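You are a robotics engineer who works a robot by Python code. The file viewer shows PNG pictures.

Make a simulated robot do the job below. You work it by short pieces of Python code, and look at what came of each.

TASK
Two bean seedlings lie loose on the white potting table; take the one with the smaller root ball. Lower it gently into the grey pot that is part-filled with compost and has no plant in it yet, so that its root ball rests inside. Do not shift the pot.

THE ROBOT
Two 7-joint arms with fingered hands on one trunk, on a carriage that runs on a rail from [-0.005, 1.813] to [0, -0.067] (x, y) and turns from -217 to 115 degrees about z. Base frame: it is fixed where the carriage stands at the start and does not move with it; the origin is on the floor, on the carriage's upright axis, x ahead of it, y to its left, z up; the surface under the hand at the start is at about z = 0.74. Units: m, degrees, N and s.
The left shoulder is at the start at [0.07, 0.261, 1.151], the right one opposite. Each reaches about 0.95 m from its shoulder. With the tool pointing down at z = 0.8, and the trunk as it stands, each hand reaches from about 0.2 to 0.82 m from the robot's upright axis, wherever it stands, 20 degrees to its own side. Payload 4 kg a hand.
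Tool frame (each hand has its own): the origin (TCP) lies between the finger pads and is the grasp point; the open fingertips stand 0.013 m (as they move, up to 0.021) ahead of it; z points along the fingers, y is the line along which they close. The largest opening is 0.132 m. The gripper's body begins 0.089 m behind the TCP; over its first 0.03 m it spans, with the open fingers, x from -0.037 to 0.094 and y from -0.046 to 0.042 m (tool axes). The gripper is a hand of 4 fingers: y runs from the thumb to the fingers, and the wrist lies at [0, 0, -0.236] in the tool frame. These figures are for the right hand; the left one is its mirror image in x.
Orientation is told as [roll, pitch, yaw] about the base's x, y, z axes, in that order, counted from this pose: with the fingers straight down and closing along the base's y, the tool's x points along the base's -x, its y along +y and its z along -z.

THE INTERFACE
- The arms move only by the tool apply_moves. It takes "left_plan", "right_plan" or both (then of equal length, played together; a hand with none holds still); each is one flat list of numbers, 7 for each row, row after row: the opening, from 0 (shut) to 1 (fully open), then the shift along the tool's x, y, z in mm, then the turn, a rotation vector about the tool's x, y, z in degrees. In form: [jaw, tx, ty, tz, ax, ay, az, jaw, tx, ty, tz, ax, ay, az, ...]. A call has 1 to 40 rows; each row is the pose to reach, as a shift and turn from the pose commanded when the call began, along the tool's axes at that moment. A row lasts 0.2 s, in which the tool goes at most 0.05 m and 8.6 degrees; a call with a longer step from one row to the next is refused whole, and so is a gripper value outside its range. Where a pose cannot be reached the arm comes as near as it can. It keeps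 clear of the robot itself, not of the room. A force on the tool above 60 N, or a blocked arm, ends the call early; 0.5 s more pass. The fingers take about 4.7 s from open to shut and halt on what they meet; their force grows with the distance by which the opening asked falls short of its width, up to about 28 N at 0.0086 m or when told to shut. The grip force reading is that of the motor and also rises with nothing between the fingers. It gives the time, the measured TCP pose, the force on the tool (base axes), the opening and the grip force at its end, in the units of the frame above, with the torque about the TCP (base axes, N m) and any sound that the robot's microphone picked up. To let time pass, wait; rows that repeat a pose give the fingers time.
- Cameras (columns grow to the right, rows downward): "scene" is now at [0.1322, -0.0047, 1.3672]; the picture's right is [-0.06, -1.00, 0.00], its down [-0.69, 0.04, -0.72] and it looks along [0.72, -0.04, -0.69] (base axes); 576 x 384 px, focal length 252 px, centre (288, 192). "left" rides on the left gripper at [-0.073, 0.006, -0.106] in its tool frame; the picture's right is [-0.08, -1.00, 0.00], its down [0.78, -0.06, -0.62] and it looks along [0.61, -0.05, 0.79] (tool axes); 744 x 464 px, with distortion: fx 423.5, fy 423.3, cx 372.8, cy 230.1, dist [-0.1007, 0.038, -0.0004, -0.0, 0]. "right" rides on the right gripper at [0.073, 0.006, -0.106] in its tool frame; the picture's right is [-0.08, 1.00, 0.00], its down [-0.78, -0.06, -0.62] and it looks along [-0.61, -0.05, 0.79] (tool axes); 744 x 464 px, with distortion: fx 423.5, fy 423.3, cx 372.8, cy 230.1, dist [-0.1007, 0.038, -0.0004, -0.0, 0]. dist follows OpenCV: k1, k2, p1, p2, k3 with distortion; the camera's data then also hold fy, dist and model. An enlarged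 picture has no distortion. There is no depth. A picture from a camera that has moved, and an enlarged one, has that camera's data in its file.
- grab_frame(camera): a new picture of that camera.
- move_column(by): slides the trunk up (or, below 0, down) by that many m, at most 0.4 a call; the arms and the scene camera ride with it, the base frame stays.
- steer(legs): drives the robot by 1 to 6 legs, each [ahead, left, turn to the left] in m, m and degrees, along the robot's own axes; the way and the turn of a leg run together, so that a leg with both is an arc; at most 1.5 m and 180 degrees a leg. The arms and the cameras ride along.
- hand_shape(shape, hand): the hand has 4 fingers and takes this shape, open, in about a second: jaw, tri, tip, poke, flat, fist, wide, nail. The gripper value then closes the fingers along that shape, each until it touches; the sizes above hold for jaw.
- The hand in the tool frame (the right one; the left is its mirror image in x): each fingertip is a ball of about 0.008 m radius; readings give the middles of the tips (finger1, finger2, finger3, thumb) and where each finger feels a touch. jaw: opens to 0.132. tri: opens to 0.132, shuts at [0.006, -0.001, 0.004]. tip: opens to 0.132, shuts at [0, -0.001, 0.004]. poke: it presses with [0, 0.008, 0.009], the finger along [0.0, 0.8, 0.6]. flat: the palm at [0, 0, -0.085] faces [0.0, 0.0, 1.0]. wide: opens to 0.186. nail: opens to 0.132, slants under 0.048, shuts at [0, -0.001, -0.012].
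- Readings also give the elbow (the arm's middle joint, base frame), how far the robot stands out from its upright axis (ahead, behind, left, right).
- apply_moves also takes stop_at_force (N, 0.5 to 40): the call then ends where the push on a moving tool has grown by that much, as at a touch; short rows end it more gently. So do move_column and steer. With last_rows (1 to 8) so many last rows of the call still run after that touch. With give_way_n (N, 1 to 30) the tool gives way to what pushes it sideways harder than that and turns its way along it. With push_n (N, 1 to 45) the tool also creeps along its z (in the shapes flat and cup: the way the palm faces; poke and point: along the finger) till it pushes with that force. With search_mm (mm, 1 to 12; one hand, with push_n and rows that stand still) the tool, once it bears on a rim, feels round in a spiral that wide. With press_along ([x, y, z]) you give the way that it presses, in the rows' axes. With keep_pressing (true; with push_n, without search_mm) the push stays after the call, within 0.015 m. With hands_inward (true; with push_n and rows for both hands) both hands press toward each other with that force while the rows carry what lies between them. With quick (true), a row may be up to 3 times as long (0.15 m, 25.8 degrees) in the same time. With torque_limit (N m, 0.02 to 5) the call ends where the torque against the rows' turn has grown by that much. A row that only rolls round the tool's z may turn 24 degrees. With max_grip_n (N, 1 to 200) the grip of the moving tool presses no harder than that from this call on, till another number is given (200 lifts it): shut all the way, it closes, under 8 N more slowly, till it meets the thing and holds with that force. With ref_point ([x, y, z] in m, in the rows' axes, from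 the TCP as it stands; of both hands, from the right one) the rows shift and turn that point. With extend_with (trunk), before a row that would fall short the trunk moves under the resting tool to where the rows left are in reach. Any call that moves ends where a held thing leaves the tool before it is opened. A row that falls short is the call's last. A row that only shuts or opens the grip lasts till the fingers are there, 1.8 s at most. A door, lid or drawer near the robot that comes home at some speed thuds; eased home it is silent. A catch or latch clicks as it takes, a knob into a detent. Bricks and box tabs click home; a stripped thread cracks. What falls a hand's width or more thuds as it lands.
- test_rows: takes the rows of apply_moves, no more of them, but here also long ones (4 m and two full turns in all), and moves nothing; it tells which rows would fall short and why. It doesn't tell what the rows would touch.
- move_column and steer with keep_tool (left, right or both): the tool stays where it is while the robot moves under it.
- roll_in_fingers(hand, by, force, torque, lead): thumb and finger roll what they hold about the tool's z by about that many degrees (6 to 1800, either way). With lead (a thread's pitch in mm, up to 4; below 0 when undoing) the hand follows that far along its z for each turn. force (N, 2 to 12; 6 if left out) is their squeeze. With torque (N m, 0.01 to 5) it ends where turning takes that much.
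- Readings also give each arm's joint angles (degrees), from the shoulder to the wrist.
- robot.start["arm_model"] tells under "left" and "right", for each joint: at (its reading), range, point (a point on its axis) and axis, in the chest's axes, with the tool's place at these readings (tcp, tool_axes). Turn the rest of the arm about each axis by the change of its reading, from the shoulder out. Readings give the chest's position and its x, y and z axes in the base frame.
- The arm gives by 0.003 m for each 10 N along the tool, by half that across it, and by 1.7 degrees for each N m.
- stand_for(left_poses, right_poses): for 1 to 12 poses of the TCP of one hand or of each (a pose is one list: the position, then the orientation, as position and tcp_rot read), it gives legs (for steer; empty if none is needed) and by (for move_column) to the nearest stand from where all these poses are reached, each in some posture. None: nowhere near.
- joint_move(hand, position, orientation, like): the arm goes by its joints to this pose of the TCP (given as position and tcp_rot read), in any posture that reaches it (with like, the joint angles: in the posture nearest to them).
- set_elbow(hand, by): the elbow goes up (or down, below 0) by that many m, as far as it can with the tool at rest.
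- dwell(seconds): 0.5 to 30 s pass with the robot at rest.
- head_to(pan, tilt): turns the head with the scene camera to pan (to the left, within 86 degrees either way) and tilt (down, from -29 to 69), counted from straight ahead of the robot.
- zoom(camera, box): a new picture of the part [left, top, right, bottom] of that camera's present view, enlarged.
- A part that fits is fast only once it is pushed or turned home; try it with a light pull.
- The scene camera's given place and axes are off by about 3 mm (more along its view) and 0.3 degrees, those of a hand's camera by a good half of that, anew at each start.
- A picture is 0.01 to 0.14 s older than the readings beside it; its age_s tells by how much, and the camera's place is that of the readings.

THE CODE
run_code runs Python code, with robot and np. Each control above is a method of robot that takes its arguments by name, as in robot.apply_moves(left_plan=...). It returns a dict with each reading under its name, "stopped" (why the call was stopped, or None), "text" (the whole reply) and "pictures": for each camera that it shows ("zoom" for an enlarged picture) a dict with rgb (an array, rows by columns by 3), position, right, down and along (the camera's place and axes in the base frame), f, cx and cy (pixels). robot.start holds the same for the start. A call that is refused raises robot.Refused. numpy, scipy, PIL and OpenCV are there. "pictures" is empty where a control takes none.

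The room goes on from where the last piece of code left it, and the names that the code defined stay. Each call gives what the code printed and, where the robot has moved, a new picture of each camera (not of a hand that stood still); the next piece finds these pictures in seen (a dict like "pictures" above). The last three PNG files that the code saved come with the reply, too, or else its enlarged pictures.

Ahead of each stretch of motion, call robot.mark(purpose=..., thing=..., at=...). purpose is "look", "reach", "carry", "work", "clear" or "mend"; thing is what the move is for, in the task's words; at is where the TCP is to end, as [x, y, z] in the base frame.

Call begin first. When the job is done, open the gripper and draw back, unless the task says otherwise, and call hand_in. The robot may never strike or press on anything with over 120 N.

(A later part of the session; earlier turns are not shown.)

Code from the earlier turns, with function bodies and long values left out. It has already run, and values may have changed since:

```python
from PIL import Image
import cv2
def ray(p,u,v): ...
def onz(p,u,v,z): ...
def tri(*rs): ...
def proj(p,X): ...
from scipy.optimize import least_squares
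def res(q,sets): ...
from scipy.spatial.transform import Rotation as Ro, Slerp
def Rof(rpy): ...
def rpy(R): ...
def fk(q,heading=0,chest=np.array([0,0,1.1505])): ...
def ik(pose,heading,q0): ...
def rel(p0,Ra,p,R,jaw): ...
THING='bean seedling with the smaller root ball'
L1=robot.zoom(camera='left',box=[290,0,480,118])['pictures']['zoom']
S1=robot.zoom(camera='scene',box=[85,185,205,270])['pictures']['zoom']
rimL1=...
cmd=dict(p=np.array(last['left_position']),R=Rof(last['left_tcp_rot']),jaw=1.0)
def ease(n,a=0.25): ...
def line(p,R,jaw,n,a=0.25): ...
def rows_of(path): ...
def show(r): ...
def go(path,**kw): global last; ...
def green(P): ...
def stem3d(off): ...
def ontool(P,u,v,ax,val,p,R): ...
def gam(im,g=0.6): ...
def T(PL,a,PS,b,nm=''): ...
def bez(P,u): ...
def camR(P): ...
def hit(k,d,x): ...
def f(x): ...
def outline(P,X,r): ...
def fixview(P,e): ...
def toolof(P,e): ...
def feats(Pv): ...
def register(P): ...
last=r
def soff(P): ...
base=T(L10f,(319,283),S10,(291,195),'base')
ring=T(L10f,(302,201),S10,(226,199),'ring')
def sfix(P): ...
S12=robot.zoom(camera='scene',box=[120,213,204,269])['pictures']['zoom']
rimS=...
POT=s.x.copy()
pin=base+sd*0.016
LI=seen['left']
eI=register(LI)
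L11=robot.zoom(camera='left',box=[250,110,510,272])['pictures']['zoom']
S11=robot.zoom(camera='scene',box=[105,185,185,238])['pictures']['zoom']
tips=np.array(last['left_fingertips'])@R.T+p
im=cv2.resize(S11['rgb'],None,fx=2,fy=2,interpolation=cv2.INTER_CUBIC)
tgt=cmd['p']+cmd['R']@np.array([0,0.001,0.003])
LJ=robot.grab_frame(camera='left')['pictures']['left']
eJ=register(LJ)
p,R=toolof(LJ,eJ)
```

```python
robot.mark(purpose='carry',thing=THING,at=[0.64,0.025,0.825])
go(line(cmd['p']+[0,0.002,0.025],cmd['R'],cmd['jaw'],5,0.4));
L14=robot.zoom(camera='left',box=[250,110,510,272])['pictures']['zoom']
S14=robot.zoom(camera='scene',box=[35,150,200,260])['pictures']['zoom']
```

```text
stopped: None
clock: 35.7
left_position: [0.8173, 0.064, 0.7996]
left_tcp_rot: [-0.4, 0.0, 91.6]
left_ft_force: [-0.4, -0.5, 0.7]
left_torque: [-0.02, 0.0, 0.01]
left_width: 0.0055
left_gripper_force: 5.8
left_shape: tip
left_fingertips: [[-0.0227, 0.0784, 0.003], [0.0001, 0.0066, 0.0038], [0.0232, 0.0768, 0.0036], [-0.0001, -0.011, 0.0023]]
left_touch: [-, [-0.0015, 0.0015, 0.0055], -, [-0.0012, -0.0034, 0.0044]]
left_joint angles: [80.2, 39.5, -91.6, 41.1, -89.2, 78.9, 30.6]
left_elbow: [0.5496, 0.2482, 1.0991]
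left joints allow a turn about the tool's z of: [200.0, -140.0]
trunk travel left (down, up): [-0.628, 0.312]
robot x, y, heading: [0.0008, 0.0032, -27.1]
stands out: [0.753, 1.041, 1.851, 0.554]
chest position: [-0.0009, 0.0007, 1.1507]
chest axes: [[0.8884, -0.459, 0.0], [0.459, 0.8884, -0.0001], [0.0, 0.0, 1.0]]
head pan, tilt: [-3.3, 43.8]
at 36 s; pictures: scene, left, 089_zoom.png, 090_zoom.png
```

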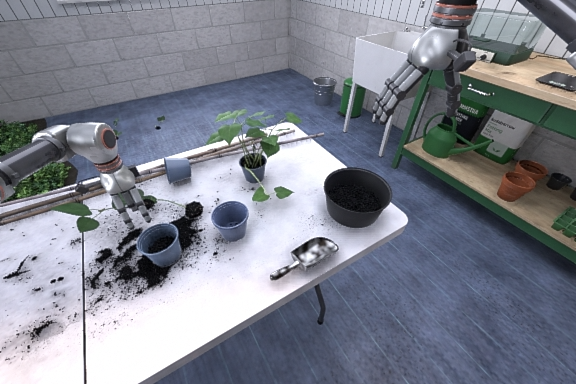

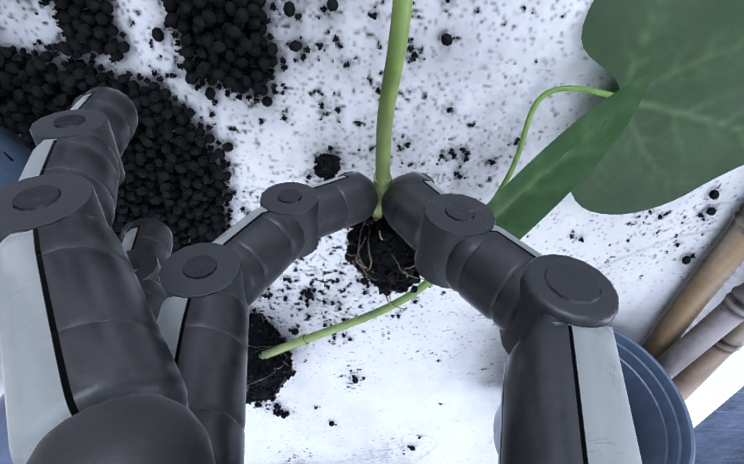

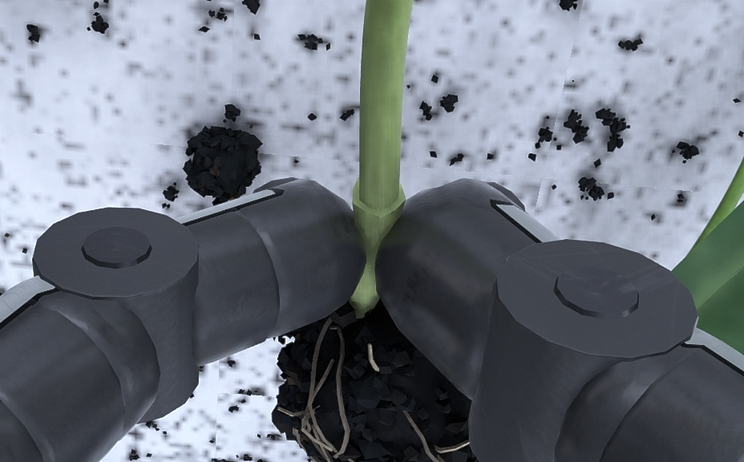

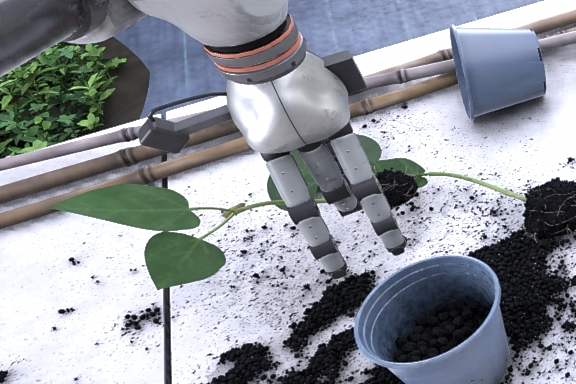

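```python
bt=np.array([0.0275,-0.0067,0.0147])
def placepose(yaw,pitch,zball,fwd=0.004):
    Rn=Rof([0,pitch,yaw]);c=np.array([POT[0]+fwd*np.cos(np.radians(yaw)),POT[1]+fwd*np.sin(np.radians(yaw)),zball]);return c-Rn@bt,Rn
q0=np.array(last['left_joint angles'])
for yaw in (90,70,55,40,25):
    pp,Rn=placepose(yaw,-42,0.865);q,e,el=ik([*pp,0,-42,yaw],-27.2,q0);print(yaw,pp,q.round(),round(e,2),el)
    t=robot.test_rows(left_plan=rows_of([(pp,Rn,0.02),(placepose(yaw,-42,0.79)[0],Rn,0.02),(pp-Rn[:,2]*0.06,Rn,0.02)]));print(t['text'].split('\n')[0])
```

```text
90 [0.6275 0.0377 0.8943] [  94.   30. -108.   76.  -96.  115.   70.] 0.0 [0.555  0.1894 1.1651]
every row is in reach
70 [0.6329 0.0391 0.8943] [  96.   33. -108.   87. -105.  112.   59.] 0.0 [0.5547 0.2053 1.1736]
every row is in reach
55 [0.6371 0.0389 0.8943] [  97.   35. -109.   96. -112.  108.   51.] 0.0 [0.5536 0.2228 1.1806]
every row is in reach
40 [0.6411 0.0376 0.8943] [  98.   39. -109.  104. -118.  104.   42.] 0.0 [0.551  0.2469 1.1846]
every row is in reach
25 [0.6446 0.0354 0.8943] [  99.   44. -108.  112. -125.   98.   31.] 0.0 [0.5457 0.2784 1.1841]
every row is in reach
at 36 s; pictures: scene
```

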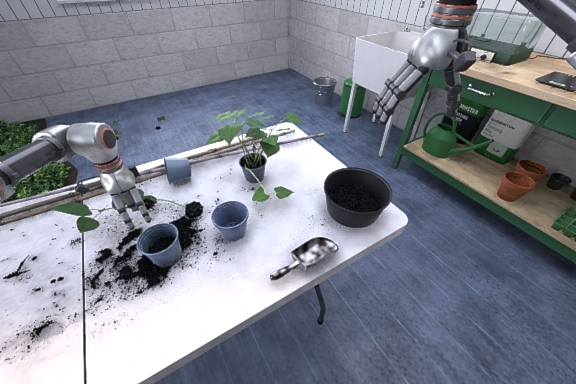

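```python
YAW,PIT=65,-42
pp,Rn=placepose(YAW,PIT,0.858)
P=[cmd['p'].copy(),cmd['p']+[-0.002,0,0.085],[0.71,0.048,0.915],pp]
sl=Slerp([0,1],Ro.from_matrix([cmd['R'],Rn]))
path=[(bez(P,u),sl(min(1,u)).as_matrix(),cmd['jaw']) for u in ease(17,0.3)]
def rimdist(X):
    r_=np.hypot(*(X[:2]-POT[:2]));return np.hypot(r_-0.0495,max(0,X[2]-POT[2]))
print(min(rimdist(a+b@np.array([0.023,0.075,0.005])) for a,b,_ in path)-0.008,min(rimdist(a+b@bt) for a,b,_ in path)-0.02)
t=robot.test_rows(left_plan=rows_of(path));print(t['text'])
if t['text'].startswith('every row'):
    robot.mark(purpose='carry',thing=THING,at=[float(x) for x in placepose(YAW,PIT,0.793)[0]])
    go(path)
    L15=robot.zoom(camera='left',box=[250,110,510,272])['pictures']['zoom']
    S15=robot.zoom(camera='scene',box=[50,155,230,275])['pictures']['zoom']
```

```text
0.03371533323261405 0.028050657571282025
every row is in reach
left fingertips at the last pose, as now bent (base frame): [[0.572, 0.089, 0.901], [0.629, 0.044, 0.885], [0.559, 0.058, 0.87], [0.645, 0.036, 0.886]]
stopped: None
clock: 39.6
left_position: [0.6363, 0.0383, 0.8887]
left_tcp_rot: [-0.1, -41.9, 65.1]
left_ft_force: [0.6, 0.3, 0.1]
left_torque: [-0.07, 0.02, -0.02]
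left_width: 0.0055
left_gripper_force: 5.7
left_shape: tip
left_fingertips: [[-0.0227, 0.0784, 0.003], [0.0001, 0.0066, 0.0038], [0.0232, 0.0768, 0.0036], [-0.0001, -0.011, 0.0023]]
left_touch: [-, [-0.0012, 0.001, 0.0051], -, [-0.0004, -0.0038, 0.0053]]
left_joint angles: [101.2, 31.0, -117.5, 89.5, -101.9, 104.4, 58.0]
left_elbow: [0.5535, 0.1956, 1.2044]
left joints allow a turn about the tool's z of: [230.0, -110.0]
trunk travel left (down, up): [-0.628, 0.312]
robot x, y, heading: [0.0008, 0.0032, -27.1]
stands out: [0.691, 1.041, 1.851, 0.555]
chest position: [0.0, -0.0012, 1.1514]
chest axes: [[0.8884, -0.459, -0.0001], [0.459, 0.8884, 0.0], [0.0, -0.0001, 1.0]]
head pan, tilt: [-3.3, 43.8]
at 40 s; pictures: scene, left, 100_zoom.png, 101_zoom.png
```

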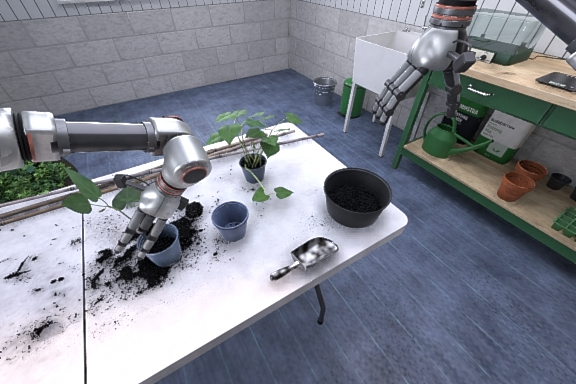

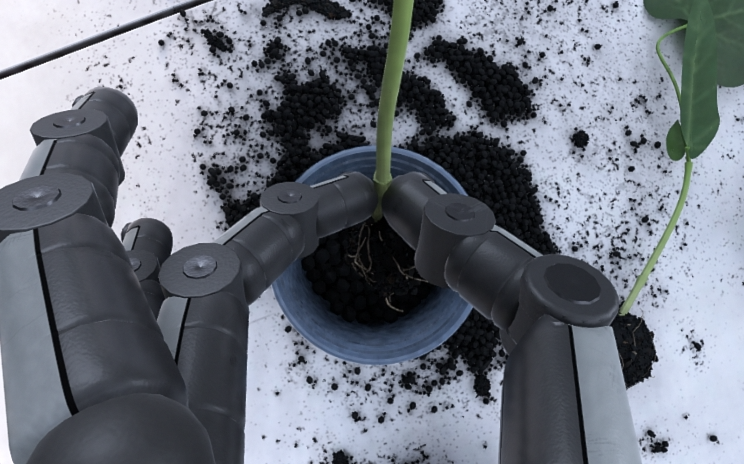

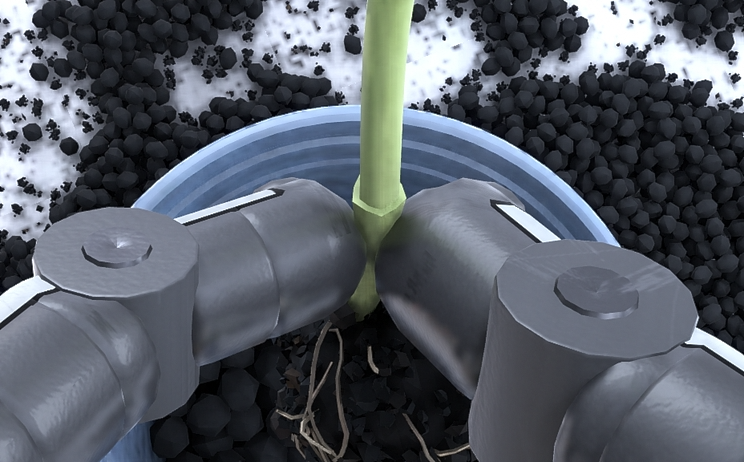

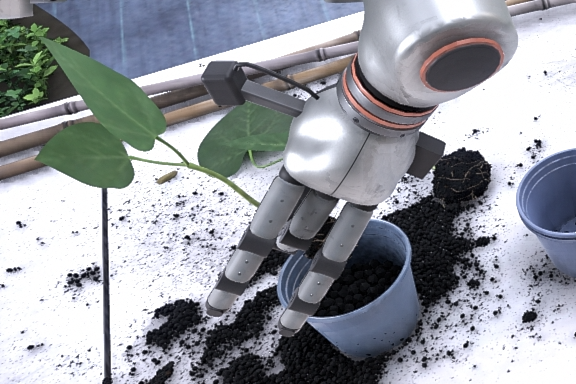

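```python
LK=seen['left'];eK=register(LK);p,R=toolof(LK,eK);print(p,rpy(R))
L16=robot.zoom(camera='left',box=[180,135,565,375])['pictures']['zoom'];L16f=fixview(L16,eK)
im=L16['rgb'].astype(float);blue=(im[...,2]-im[...,0])/(im.sum(2)+20)
from scipy.ndimage import map_coordinates as mc
pts=[]
for a in list(range(25,105,8))+list(range(180,300,8)):
    rs=np.arange(0.043,0.06,0.0001);X=np.c_[POT[0]+rs*np.cos(np.radians(a)),POT[1]+rs*np.sin(np.radians(a)),np.full(len(rs),POT[2])];q=proj(L16f,X)
    b=mc(blue,[q[:,1],q[:,0]],order=1);i=np.argmax(b<0.075)
    if i>0: pts.append(q[i])
s=least_squares(res,POT,args=([(sfix(S12),rimS),(fixview(L1,np.zeros(6)),rimL1),(L16f,pts*3)],),loss='soft_l1',f_scale=0.001);print(s.x,np.abs(s.fun[-len(pts):]).max());POT2=s.x.copy()
# compost level by plane sweep between views
g=np.arange(-0.04,0.04,0.0003);GX,GY=np.meshgrid(g,g)
def samp(P,z):
    q=proj(P,np.c_[GX.ravel()+POT2[0],GY.ravel()+POT2[1],np.full(GX.size,z)]).reshape(*GX.shape,2).astype(np.float32)
    return cv2.remap(gam(P['rgb'],0.45),q[...,0],q[...,1],cv2.INTER_CUBIC)
Image.fromarray(np.hstack([cv2.resize(samp(P,0.773),None,fx=2,fy=2) for P in (L16f,fixview(L1,np.zeros(6)),sfix(S12))])).save('a.png')
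o=L16['rgb'].copy()
for q in pts: cv2.circle(o,tuple(int(v) for v in q),2,(255,0,0),-1)
Image.fromarray(o).save('b.png')
for nm,uv,x in (('fDIP',(289,197),-0.011),('fPIP',(200,266),-0.012),('tDIP',(460,212),-0.012),('tPIP',(572,284),-0.013),('f1DIP',(69,120),-0.034),('f1PIP',(38,197),-0.035)):
    print(nm,ontool(fixview(LK,eK),*uv,0,x,p,R))
```

```text
reg 508 [ 0.005   0.003  -0.0036 -0.004   0.0023  0.0032] 0.09737869595674908
[0.6398 0.0408 0.8847] [ -0.2098 -41.7354  65.4155]
[0.6393 0.0258 0.8162 0.052 ] 0.0014905491045014221
fDIP [-0.011   0.0236 -0.0147]
fPIP [-0.012   0.0376 -0.0435]
tDIP [-0.012  -0.0209 -0.0182]
tPIP [-0.013  -0.0412 -0.044 ]
f1DIP [-0.034  0.069 -0.024]
f1PIP [-0.035   0.0561 -0.0542]
at 40 s; pictures: a.png, b.png
```

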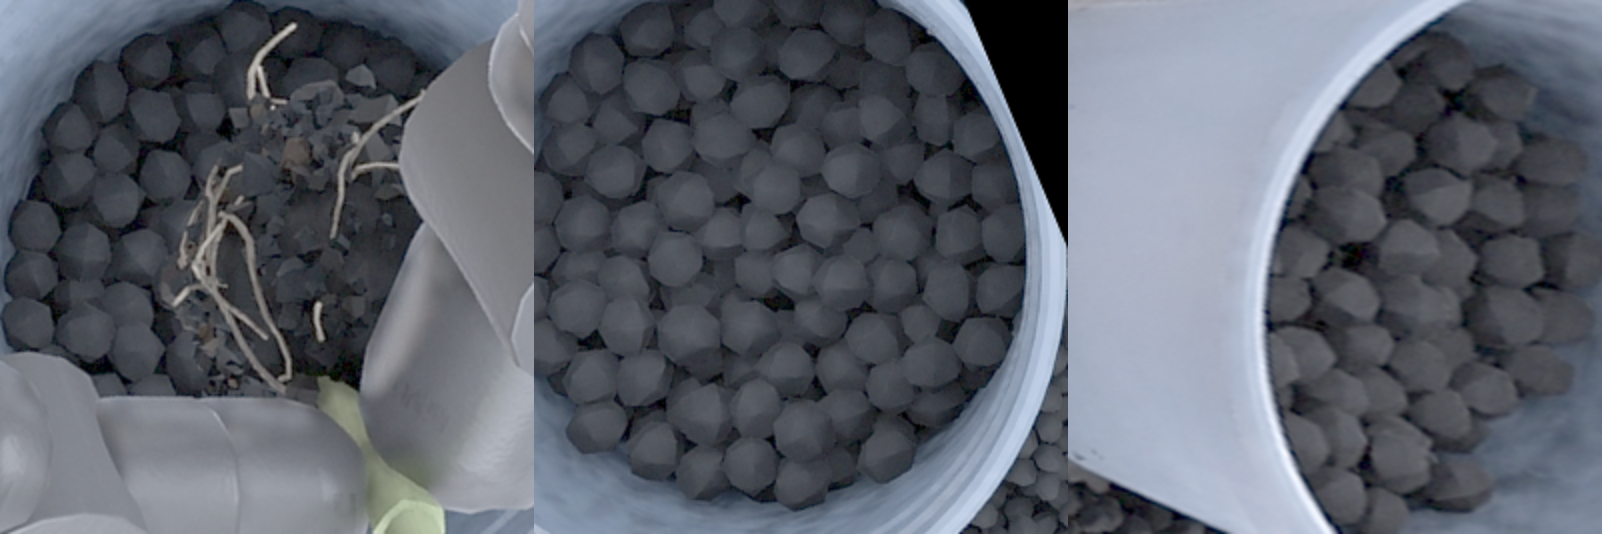

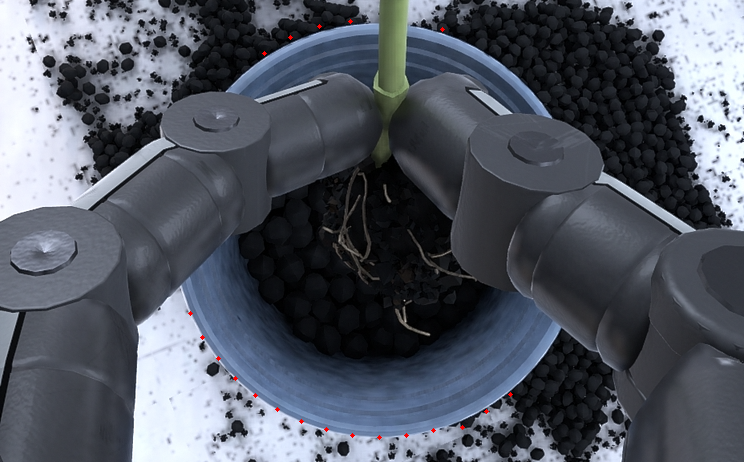

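```python
L16r=fixview(L16,np.zeros(6))
rp=[q for q in pts if q[1]>300]+[(228,92),(265,58),(300,37),(340,25),(375,22),(420,27),(460,40),(500,63),(548,113)]
s=least_squares(lambda q:res([*q,0.0512],[(L16r,rp)]),POT[:3]);print(s.x,np.abs(s.fun).max());POT=np.r_[s.x,0.0512]
chains=[[(0,0.0066,0.004),(0,0.0236,-0.0147),(0,0.0376,-0.0435),(0,0.035,-0.09)],[(0,-0.011,0.002),(0,-0.021,-0.018),(0,-0.042,-0.044),(0,-0.035,-0.09)],[(0.023,0.075,0.004),(0.023,0.067,-0.024),(0.023,0.055,-0.054),(0.023,0.035,-0.09)]]
def clear(pp,Rn,op=0):
    out=[]
    for c,sg in zip(chains,(1,-1,0)):
        c=np.array(c)+np.outer([1,0.8,0.55,0],[0,sg*op,0]);X=np.vstack([np.linspace(a,b,15) for a,b in zip(c[:-1],c[1:])])
        out.append(min(rimdist(pp+Rn@x) for x in X)-0.01)
    return np.array(out)
pp,Rn=placepose(YAW,PIT,POT[2]-0.043+0.018);pp=pp-Rn[:,1]*0.002
print(pp,clear(pp,Rn),clear(pp,Rn,0.005),clear(pp-[0,0,0.005],Rn,0.005))
dcm=cmd['p']-np.array(last['left_position']);print(dcm)
if clear(pp+[0,0,0.012],Rn).min()>0.008:
    robot.mark(purpose='carry',thing=THING,at=[float(x) for x in pp])
    go(line(pp+[0,0,0.012],Rn,cmd['jaw'],8,0.35))
    L17=robot.zoom(camera='left',box=[180,135,565,375])['pictures']['zoom']
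    S17=robot.zoom(camera='scene',box=[85,195,205,275])['pictures']['zoom']
    Image.fromarray(np.vstack([gam(L16['rgb'][120:],0.5),gam(L17['rgb'][120:],0.5)])).save('a.png');Image.fromarray(S17['rgb']).save('b.png')
```

```text
[0.635  0.0231 0.8216] 0.0012374739993080142
[0.6369 0.0383 0.8259] [0.0158 0.0225 0.0153] [0.0127 0.0201 0.0153] [0.0097 0.0192 0.0142]
[-0.002   0.0009 -0.0014]
stopped: None
clock: 41.5
left_position: [0.6377, 0.0371, 0.838]
left_tcp_rot: [-0.1, -42.1, 64.8]
left_ft_force: [-0.2, -0.1, -0.1]
left_torque: [-0.01, 0.01, 0.01]
left_width: 0.0055
left_gripper_force: 6.3
left_shape: tip
left_fingertips: [[-0.0227, 0.0784, 0.003], [0.0001, 0.0066, 0.0038], [0.0232, 0.0768, 0.0036], [-0.0001, -0.011, 0.0023]]
left_touch: [-, [-0.0011, 0.001, 0.0051], -, [-0.001, -0.0038, 0.0056]]
left_joint angles: [96.2, 29.3, -118.6, 86.5, -104.7, 101.0, 59.2]
left_elbow: [0.5554, 0.1859, 1.1756]
left joints allow a turn about the tool's z of: [230.0, -110.0]
trunk travel left (down, up): [-0.628, 0.312]
robot x, y, heading: [0.0008, 0.0032, -27.1]
stands out: [0.691, 1.041, 1.851, 0.555]
chest position: [0.0, -0.0012, 1.1514]
chest axes: [[0.8884, -0.459, 0.0], [0.459, 0.8884, 0.0], [0.0, 0.0, 1.0]]
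head pan, tilt: [-3.3, 43.8]
at 41 s; pictures: scene, left, a.png, b.png
```

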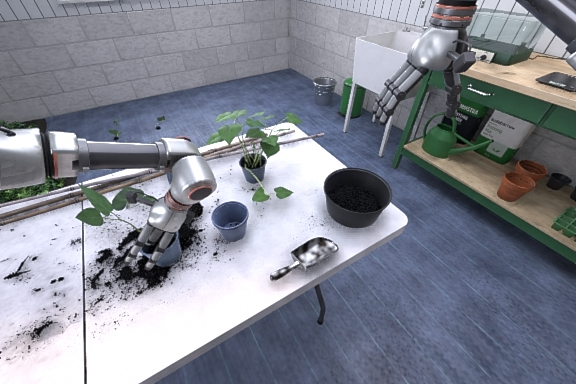

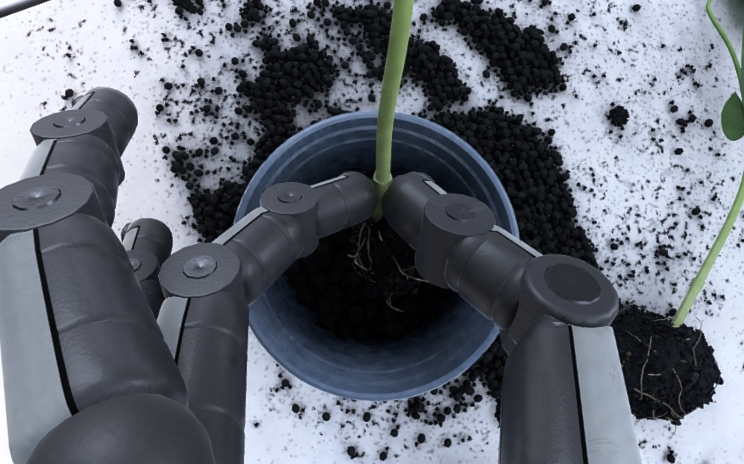

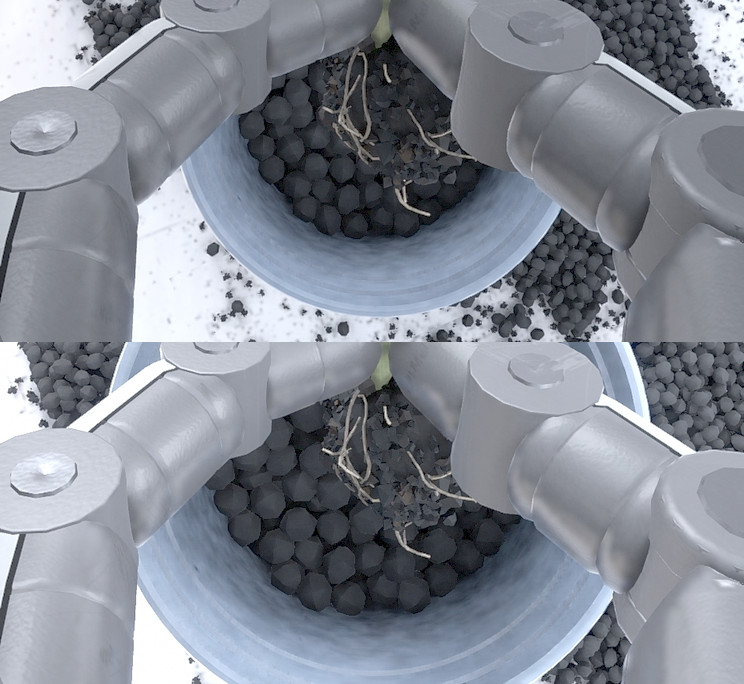

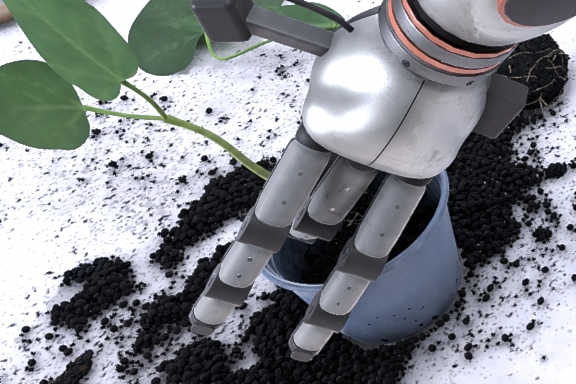

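```python
p_=cmd['p'].copy()
go([(p_-[0,0,0.002*(i+1)],cmd['R'],cmd['jaw']) for i in range(7)],stop_at_force=1.0)
L18=robot.zoom(camera='left',box=[180,135,565,375])['pictures']['zoom']
S18=robot.zoom(camera='scene',box=[85,195,205,275])['pictures']['zoom']
Image.fromarray(np.vstack([gam(L17['rgb'][40:420],0.5),gam(L18['rgb'][40:420],0.5)])).save('a.png');Image.fromarray(S18['rgb']).save('b.png')
```

```text
stopped: None
clock: 43.2
left_position: [0.6374, 0.0374, 0.8244]
left_tcp_rot: [-0.1, -42.1, 64.8]
left_ft_force: [0.6, -0.2, 0.1]
left_torque: [-0.01, -0.03, 0.01]
left_width: 0.0055
left_gripper_force: 5.8
left_shape: tip
left_fingertips: [[-0.0227, 0.0784, 0.003], [0.0001, 0.0066, 0.0038], [0.0232, 0.0768, 0.0036], [-0.0001, -0.011, 0.0023]]
left_touch: [-, [-0.0006, 0.0016, 0.0048], -, [-0.0011, -0.0034, 0.0056]]
left_joint angles: [94.7, 29.0, -118.9, 85.7, -105.5, 100.0, 59.7]
left_elbow: [0.5531, 0.1844, 1.1656]
left joints allow a turn about the tool's z of: [230.0, -120.0]
trunk travel left (down, up): [-0.628, 0.312]
robot x, y, heading: [0.0008, 0.0032, -27.1]
stands out: [0.691, 1.041, 1.851, 0.555]
chest position: [0.0, -0.0011, 1.1514]
chest axes: [[0.8884, -0.459, 0.0], [0.459, 0.8884, 0.0], [0.0, 0.0, 1.0]]
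head pan, tilt: [-3.3, 43.8]
at 44 s; pictures: scene, left, a.png, b.png
```

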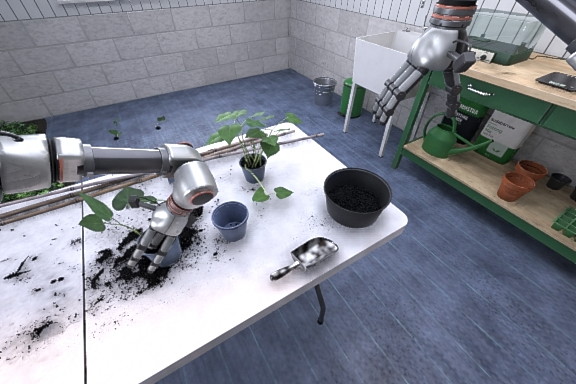

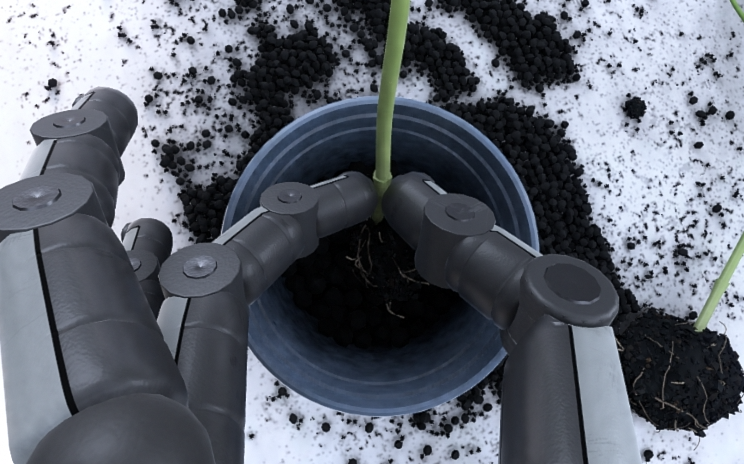

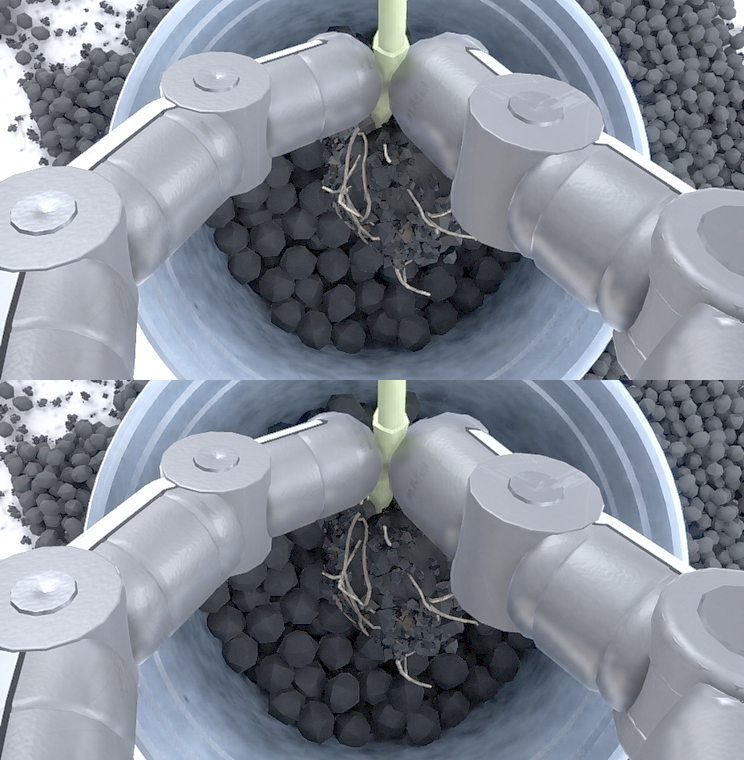

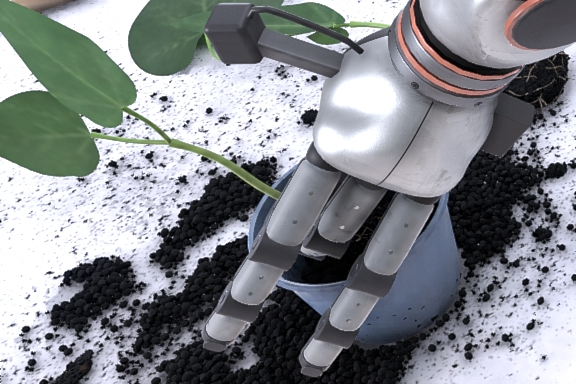

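```python
back=cmd['p']-cmd['R'][:,2]*0.13+[0,0,0.05]
robot.mark(purpose='clear',thing=THING,at=[float(x) for x in back])
go([(cmd['p'],cmd['R'],w/0.132) for w in (0.009,0.018,0.018)])
L19=robot.zoom(camera='left',box=[130,70,630,430])['pictures']['zoom']
S19=robot.zoom(camera='scene',box=[50,175,215,285])['pictures']['zoom']
Image.fromarray(gam(L19['rgb'],0.55)).save('a.png');Image.fromarray(S19['rgb']).save('b.png')
```

```text
stopped: None
clock: 45.4
left_position: [0.6373, 0.0373, 0.8245]
left_tcp_rot: [-0.1, -42.1, 64.8]
left_ft_force: [0.2, 0.2, 0.7]
left_mean force: [-0.04, 0.06, 0.26]
left_torque: [0.01, 0.03, -0.02]
left_width: 0.0176
left_gripper_force: 0.0
left_shape: tip
left_fingertips: [[-0.023, 0.1017, -0.0121], [0.0004, 0.0155, 0.0045], [0.0227, 0.0997, -0.0088], [0.0, -0.0183, 0.0031]]
left_joint angles: [94.8, 29.0, -118.9, 85.7, -105.5, 100.0, 59.7]
left_elbow: [0.5531, 0.1844, 1.1656]
left joints allow a turn about the tool's z of: [230.0, -120.0]
trunk travel left (down, up): [-0.628, 0.312]
robot x, y, heading: [0.0008, 0.0032, -27.1]
stands out: [0.691, 1.041, 1.851, 0.555]
chest position: [-0.0001, -0.0011, 1.1514]
chest axes: [[0.8884, -0.459, 0.0], [0.459, 0.8884, 0.0], [0.0, 0.0, 1.0]]
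head pan, tilt: [-3.3, 43.8]
at 46 s; pictures: scene, left, a.png, b.png
```

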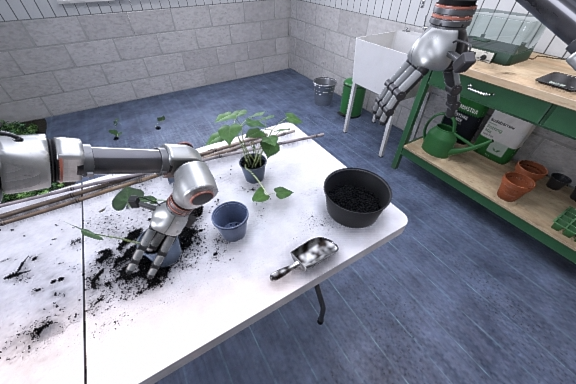

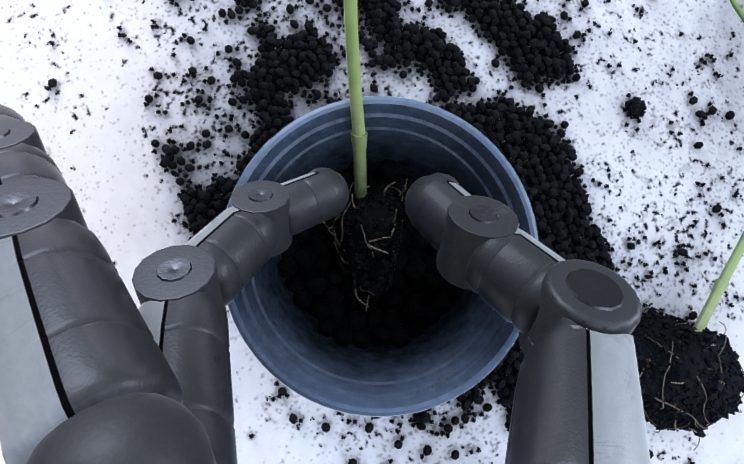

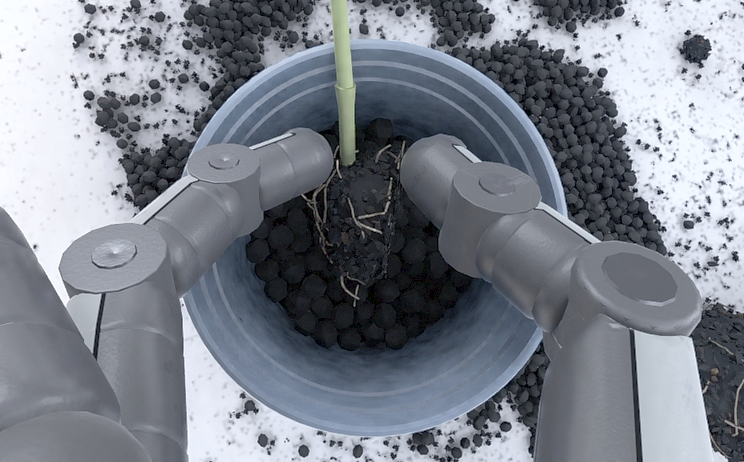

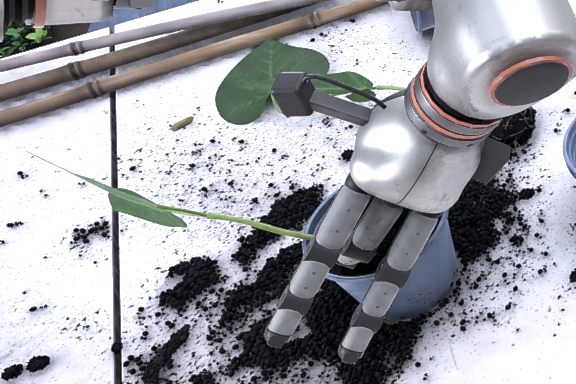

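```python
end=np.array([0.625,-0.02,1.01]);P=[cmd['p'].copy(),cmd['p']+[-0.008,-0.018,0.07],end]
path=[]
for i,u in enumerate(ease(14,0.3)):
    path.append((bez(P,u),Rof([0,PIT+20*u*u,YAW]),cmd['jaw'] if i<4 else min(1,cmd['jaw']+0.09*(i-3))))
path.append(path[-1])
t=robot.test_rows(left_plan=rows_of(path));print(t['text'])
if t['text'].startswith('every row'):
    robot.mark(purpose='clear',thing=THING,at=[float(x) for x in end])
    go(path)
    S20=robot.zoom(camera='scene',box=[85,185,205,270])['pictures']['zoom']
    S21=robot.zoom(camera='scene',box=[40,145,265,295])['pictures']['zoom']
    L20=robot.zoom(camera='left',box=[150,0,500,218])['pictures']['zoom']
    Image.fromarray(np.hstack([S1['rgb'],S20['rgb']])).save('a.png');Image.fromarray(S21['rgb']).save('b.png');Image.fromarray(gam(L20['rgb'],0.6)).save('c.png')
```

```text
every row is in reach
left fingertips at the last pose, as now bent (base frame): [[0.54, 0.038, 1.029], [0.611, -0.012, 1.006], [0.526, -0.001, 1.009], [0.642, -0.027, 1.008]]
stopped: None
clock: 53.0
left_position: [0.6248, -0.0205, 1.0116]
left_tcp_rot: [-0.1, -22.1, 64.7]
left_ft_force: [-0.1, -0.6, -0.8]
left_torque: [-0.02, -0.01, 0.04]
left_width: 0.1156
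left_gripper_force: 0.0
left_shape: tip
left_fingertips: [[-0.0223, 0.1012, -0.011], [-0.0005, 0.0711, 0.0045], [0.023, 0.0978, -0.0076], [-0.0001, -0.0694, 0.0039]]
left_joint angles: [110.7, 34.8, -106.7, 86.6, -86.9, 103.6, 49.7]
left_elbow: [0.537, 0.2268, 1.2556]
left joints allow a turn about the tool's z of: [220.0, -120.0]
trunk travel left (down, up): [-0.628, 0.312]
robot x, y, heading: [0.0008, 0.0032, -27.1]
stands out: [0.691, 1.041, 1.851, 0.555]
chest position: [-0.0011, -0.0001, 1.1522]
chest axes: [[0.8884, -0.459, 0.0], [0.459, 0.8884, 0.0], [0.0, 0.0, 1.0]]
head pan, tilt: [-3.3, 43.8]
at 53 s; pictures: scene, left, a.png, b.png, c.png
```

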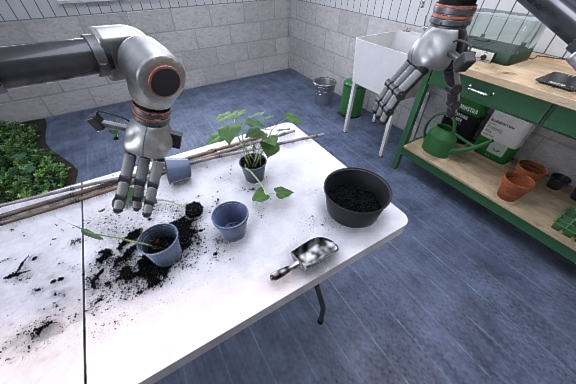

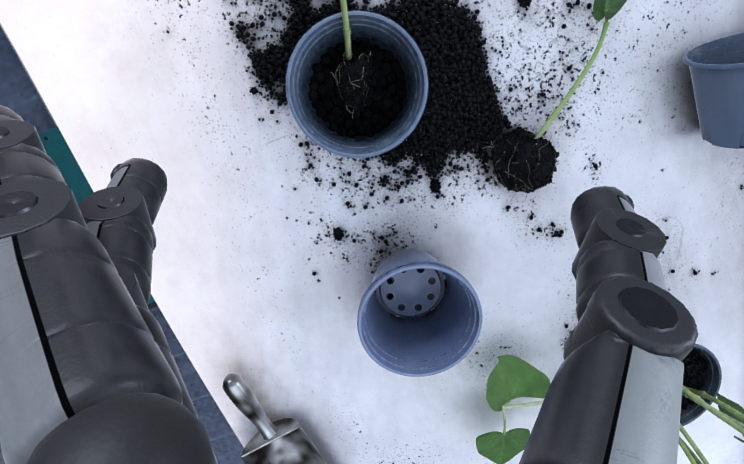

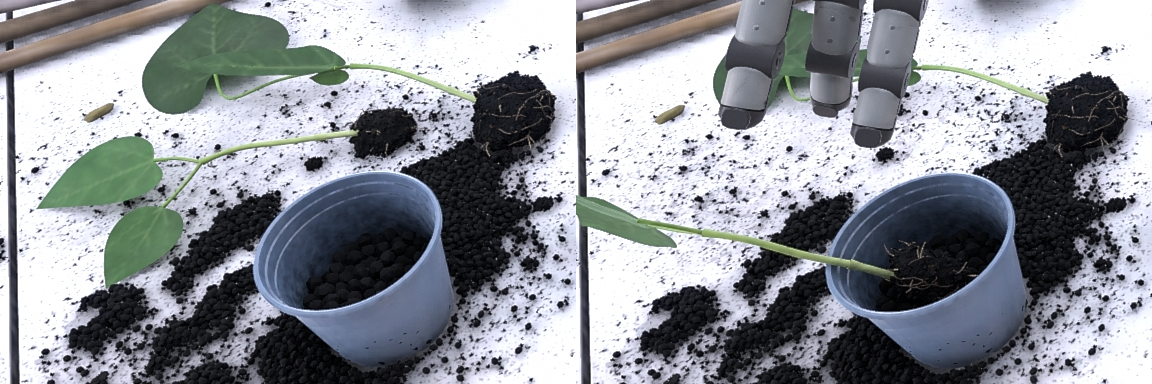

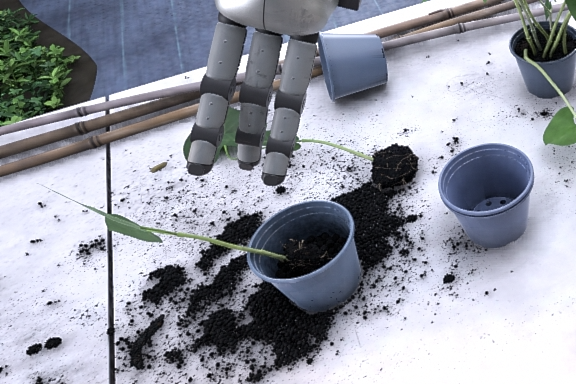

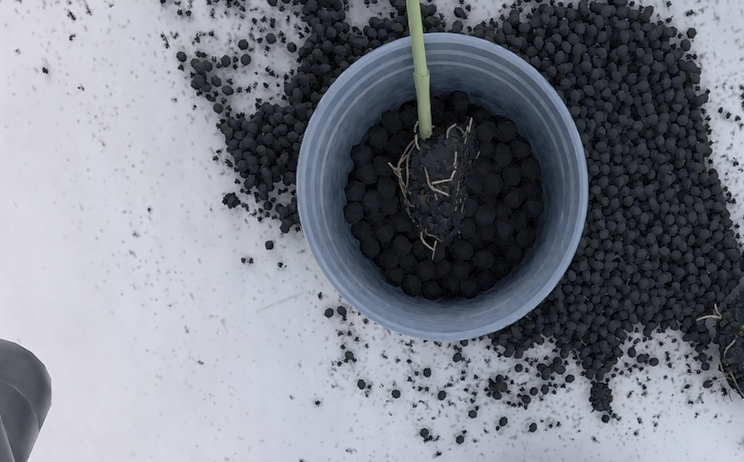

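```python
L21=robot.zoom(camera='left',box=[150,0,500,218])['pictures']['zoom']
S22=robot.zoom(camera='scene',box=[85,185,205,270])['pictures']['zoom']
def shift(A,B,b):
    f=lambda P:cv2.cvtColor(P['rgb'],cv2.COLOR_RGB2GRAY)[b[1]:b[3],b[0]:b[2]].astype(np.float32)
    a=f(A);return np.round(cv2.phaseCorrelate(a,f(B),cv2.createHanningWindow(a.shape[::-1],cv2.CV_32F))[0],2)
print('pot',shift(S1,S22,(350,160,460,225)),'table',shift(S1,S22,(460,230,576,380)),'other ball',shift(S1,S22,(450,65,570,160)),'seedling now',shift(L20,L21,(380,0,490,260)))
print('ball',tri(ray(L21,438,182),ray(sfix(S22),358,266)),'stem foot',tri(ray(L21,426,138),ray(sfix(S22),318,275)),POT)
```

```text
pot [-3.27  1.12] table [-2.78  1.14] other ball [-3.27  0.99] seedling now [0.04 0.13]
ball (array([0.6345, 0.0274, 0.797 ]), [np.float64(0.0008927027473093448), np.float64(0.0008927027473093142)]) stem foot (array([0.6356, 0.0454, 0.8017]), [np.float64(0.0018517914098041045), np.float64(0.0018517914098040982)]) [0.635  0.0231 0.8216 0.0512]
at 57 s; pictures: 122_zoom.png, 123_zoom.png
```

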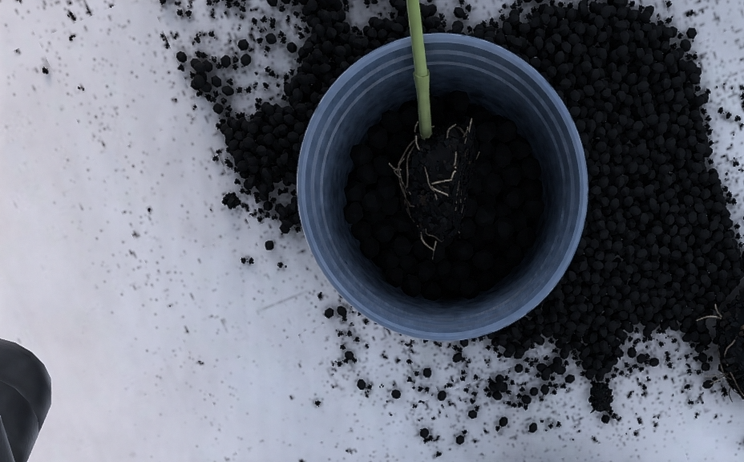

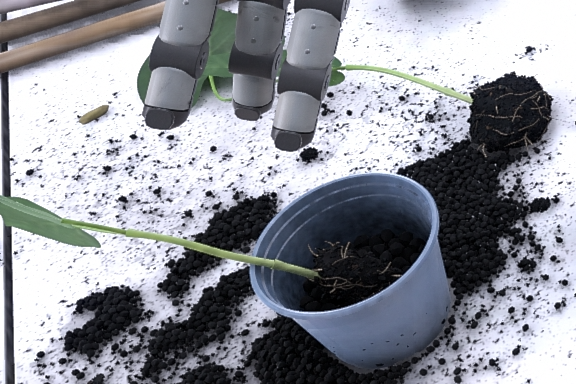

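Request:
hand_in()

```text
Handed in.
```

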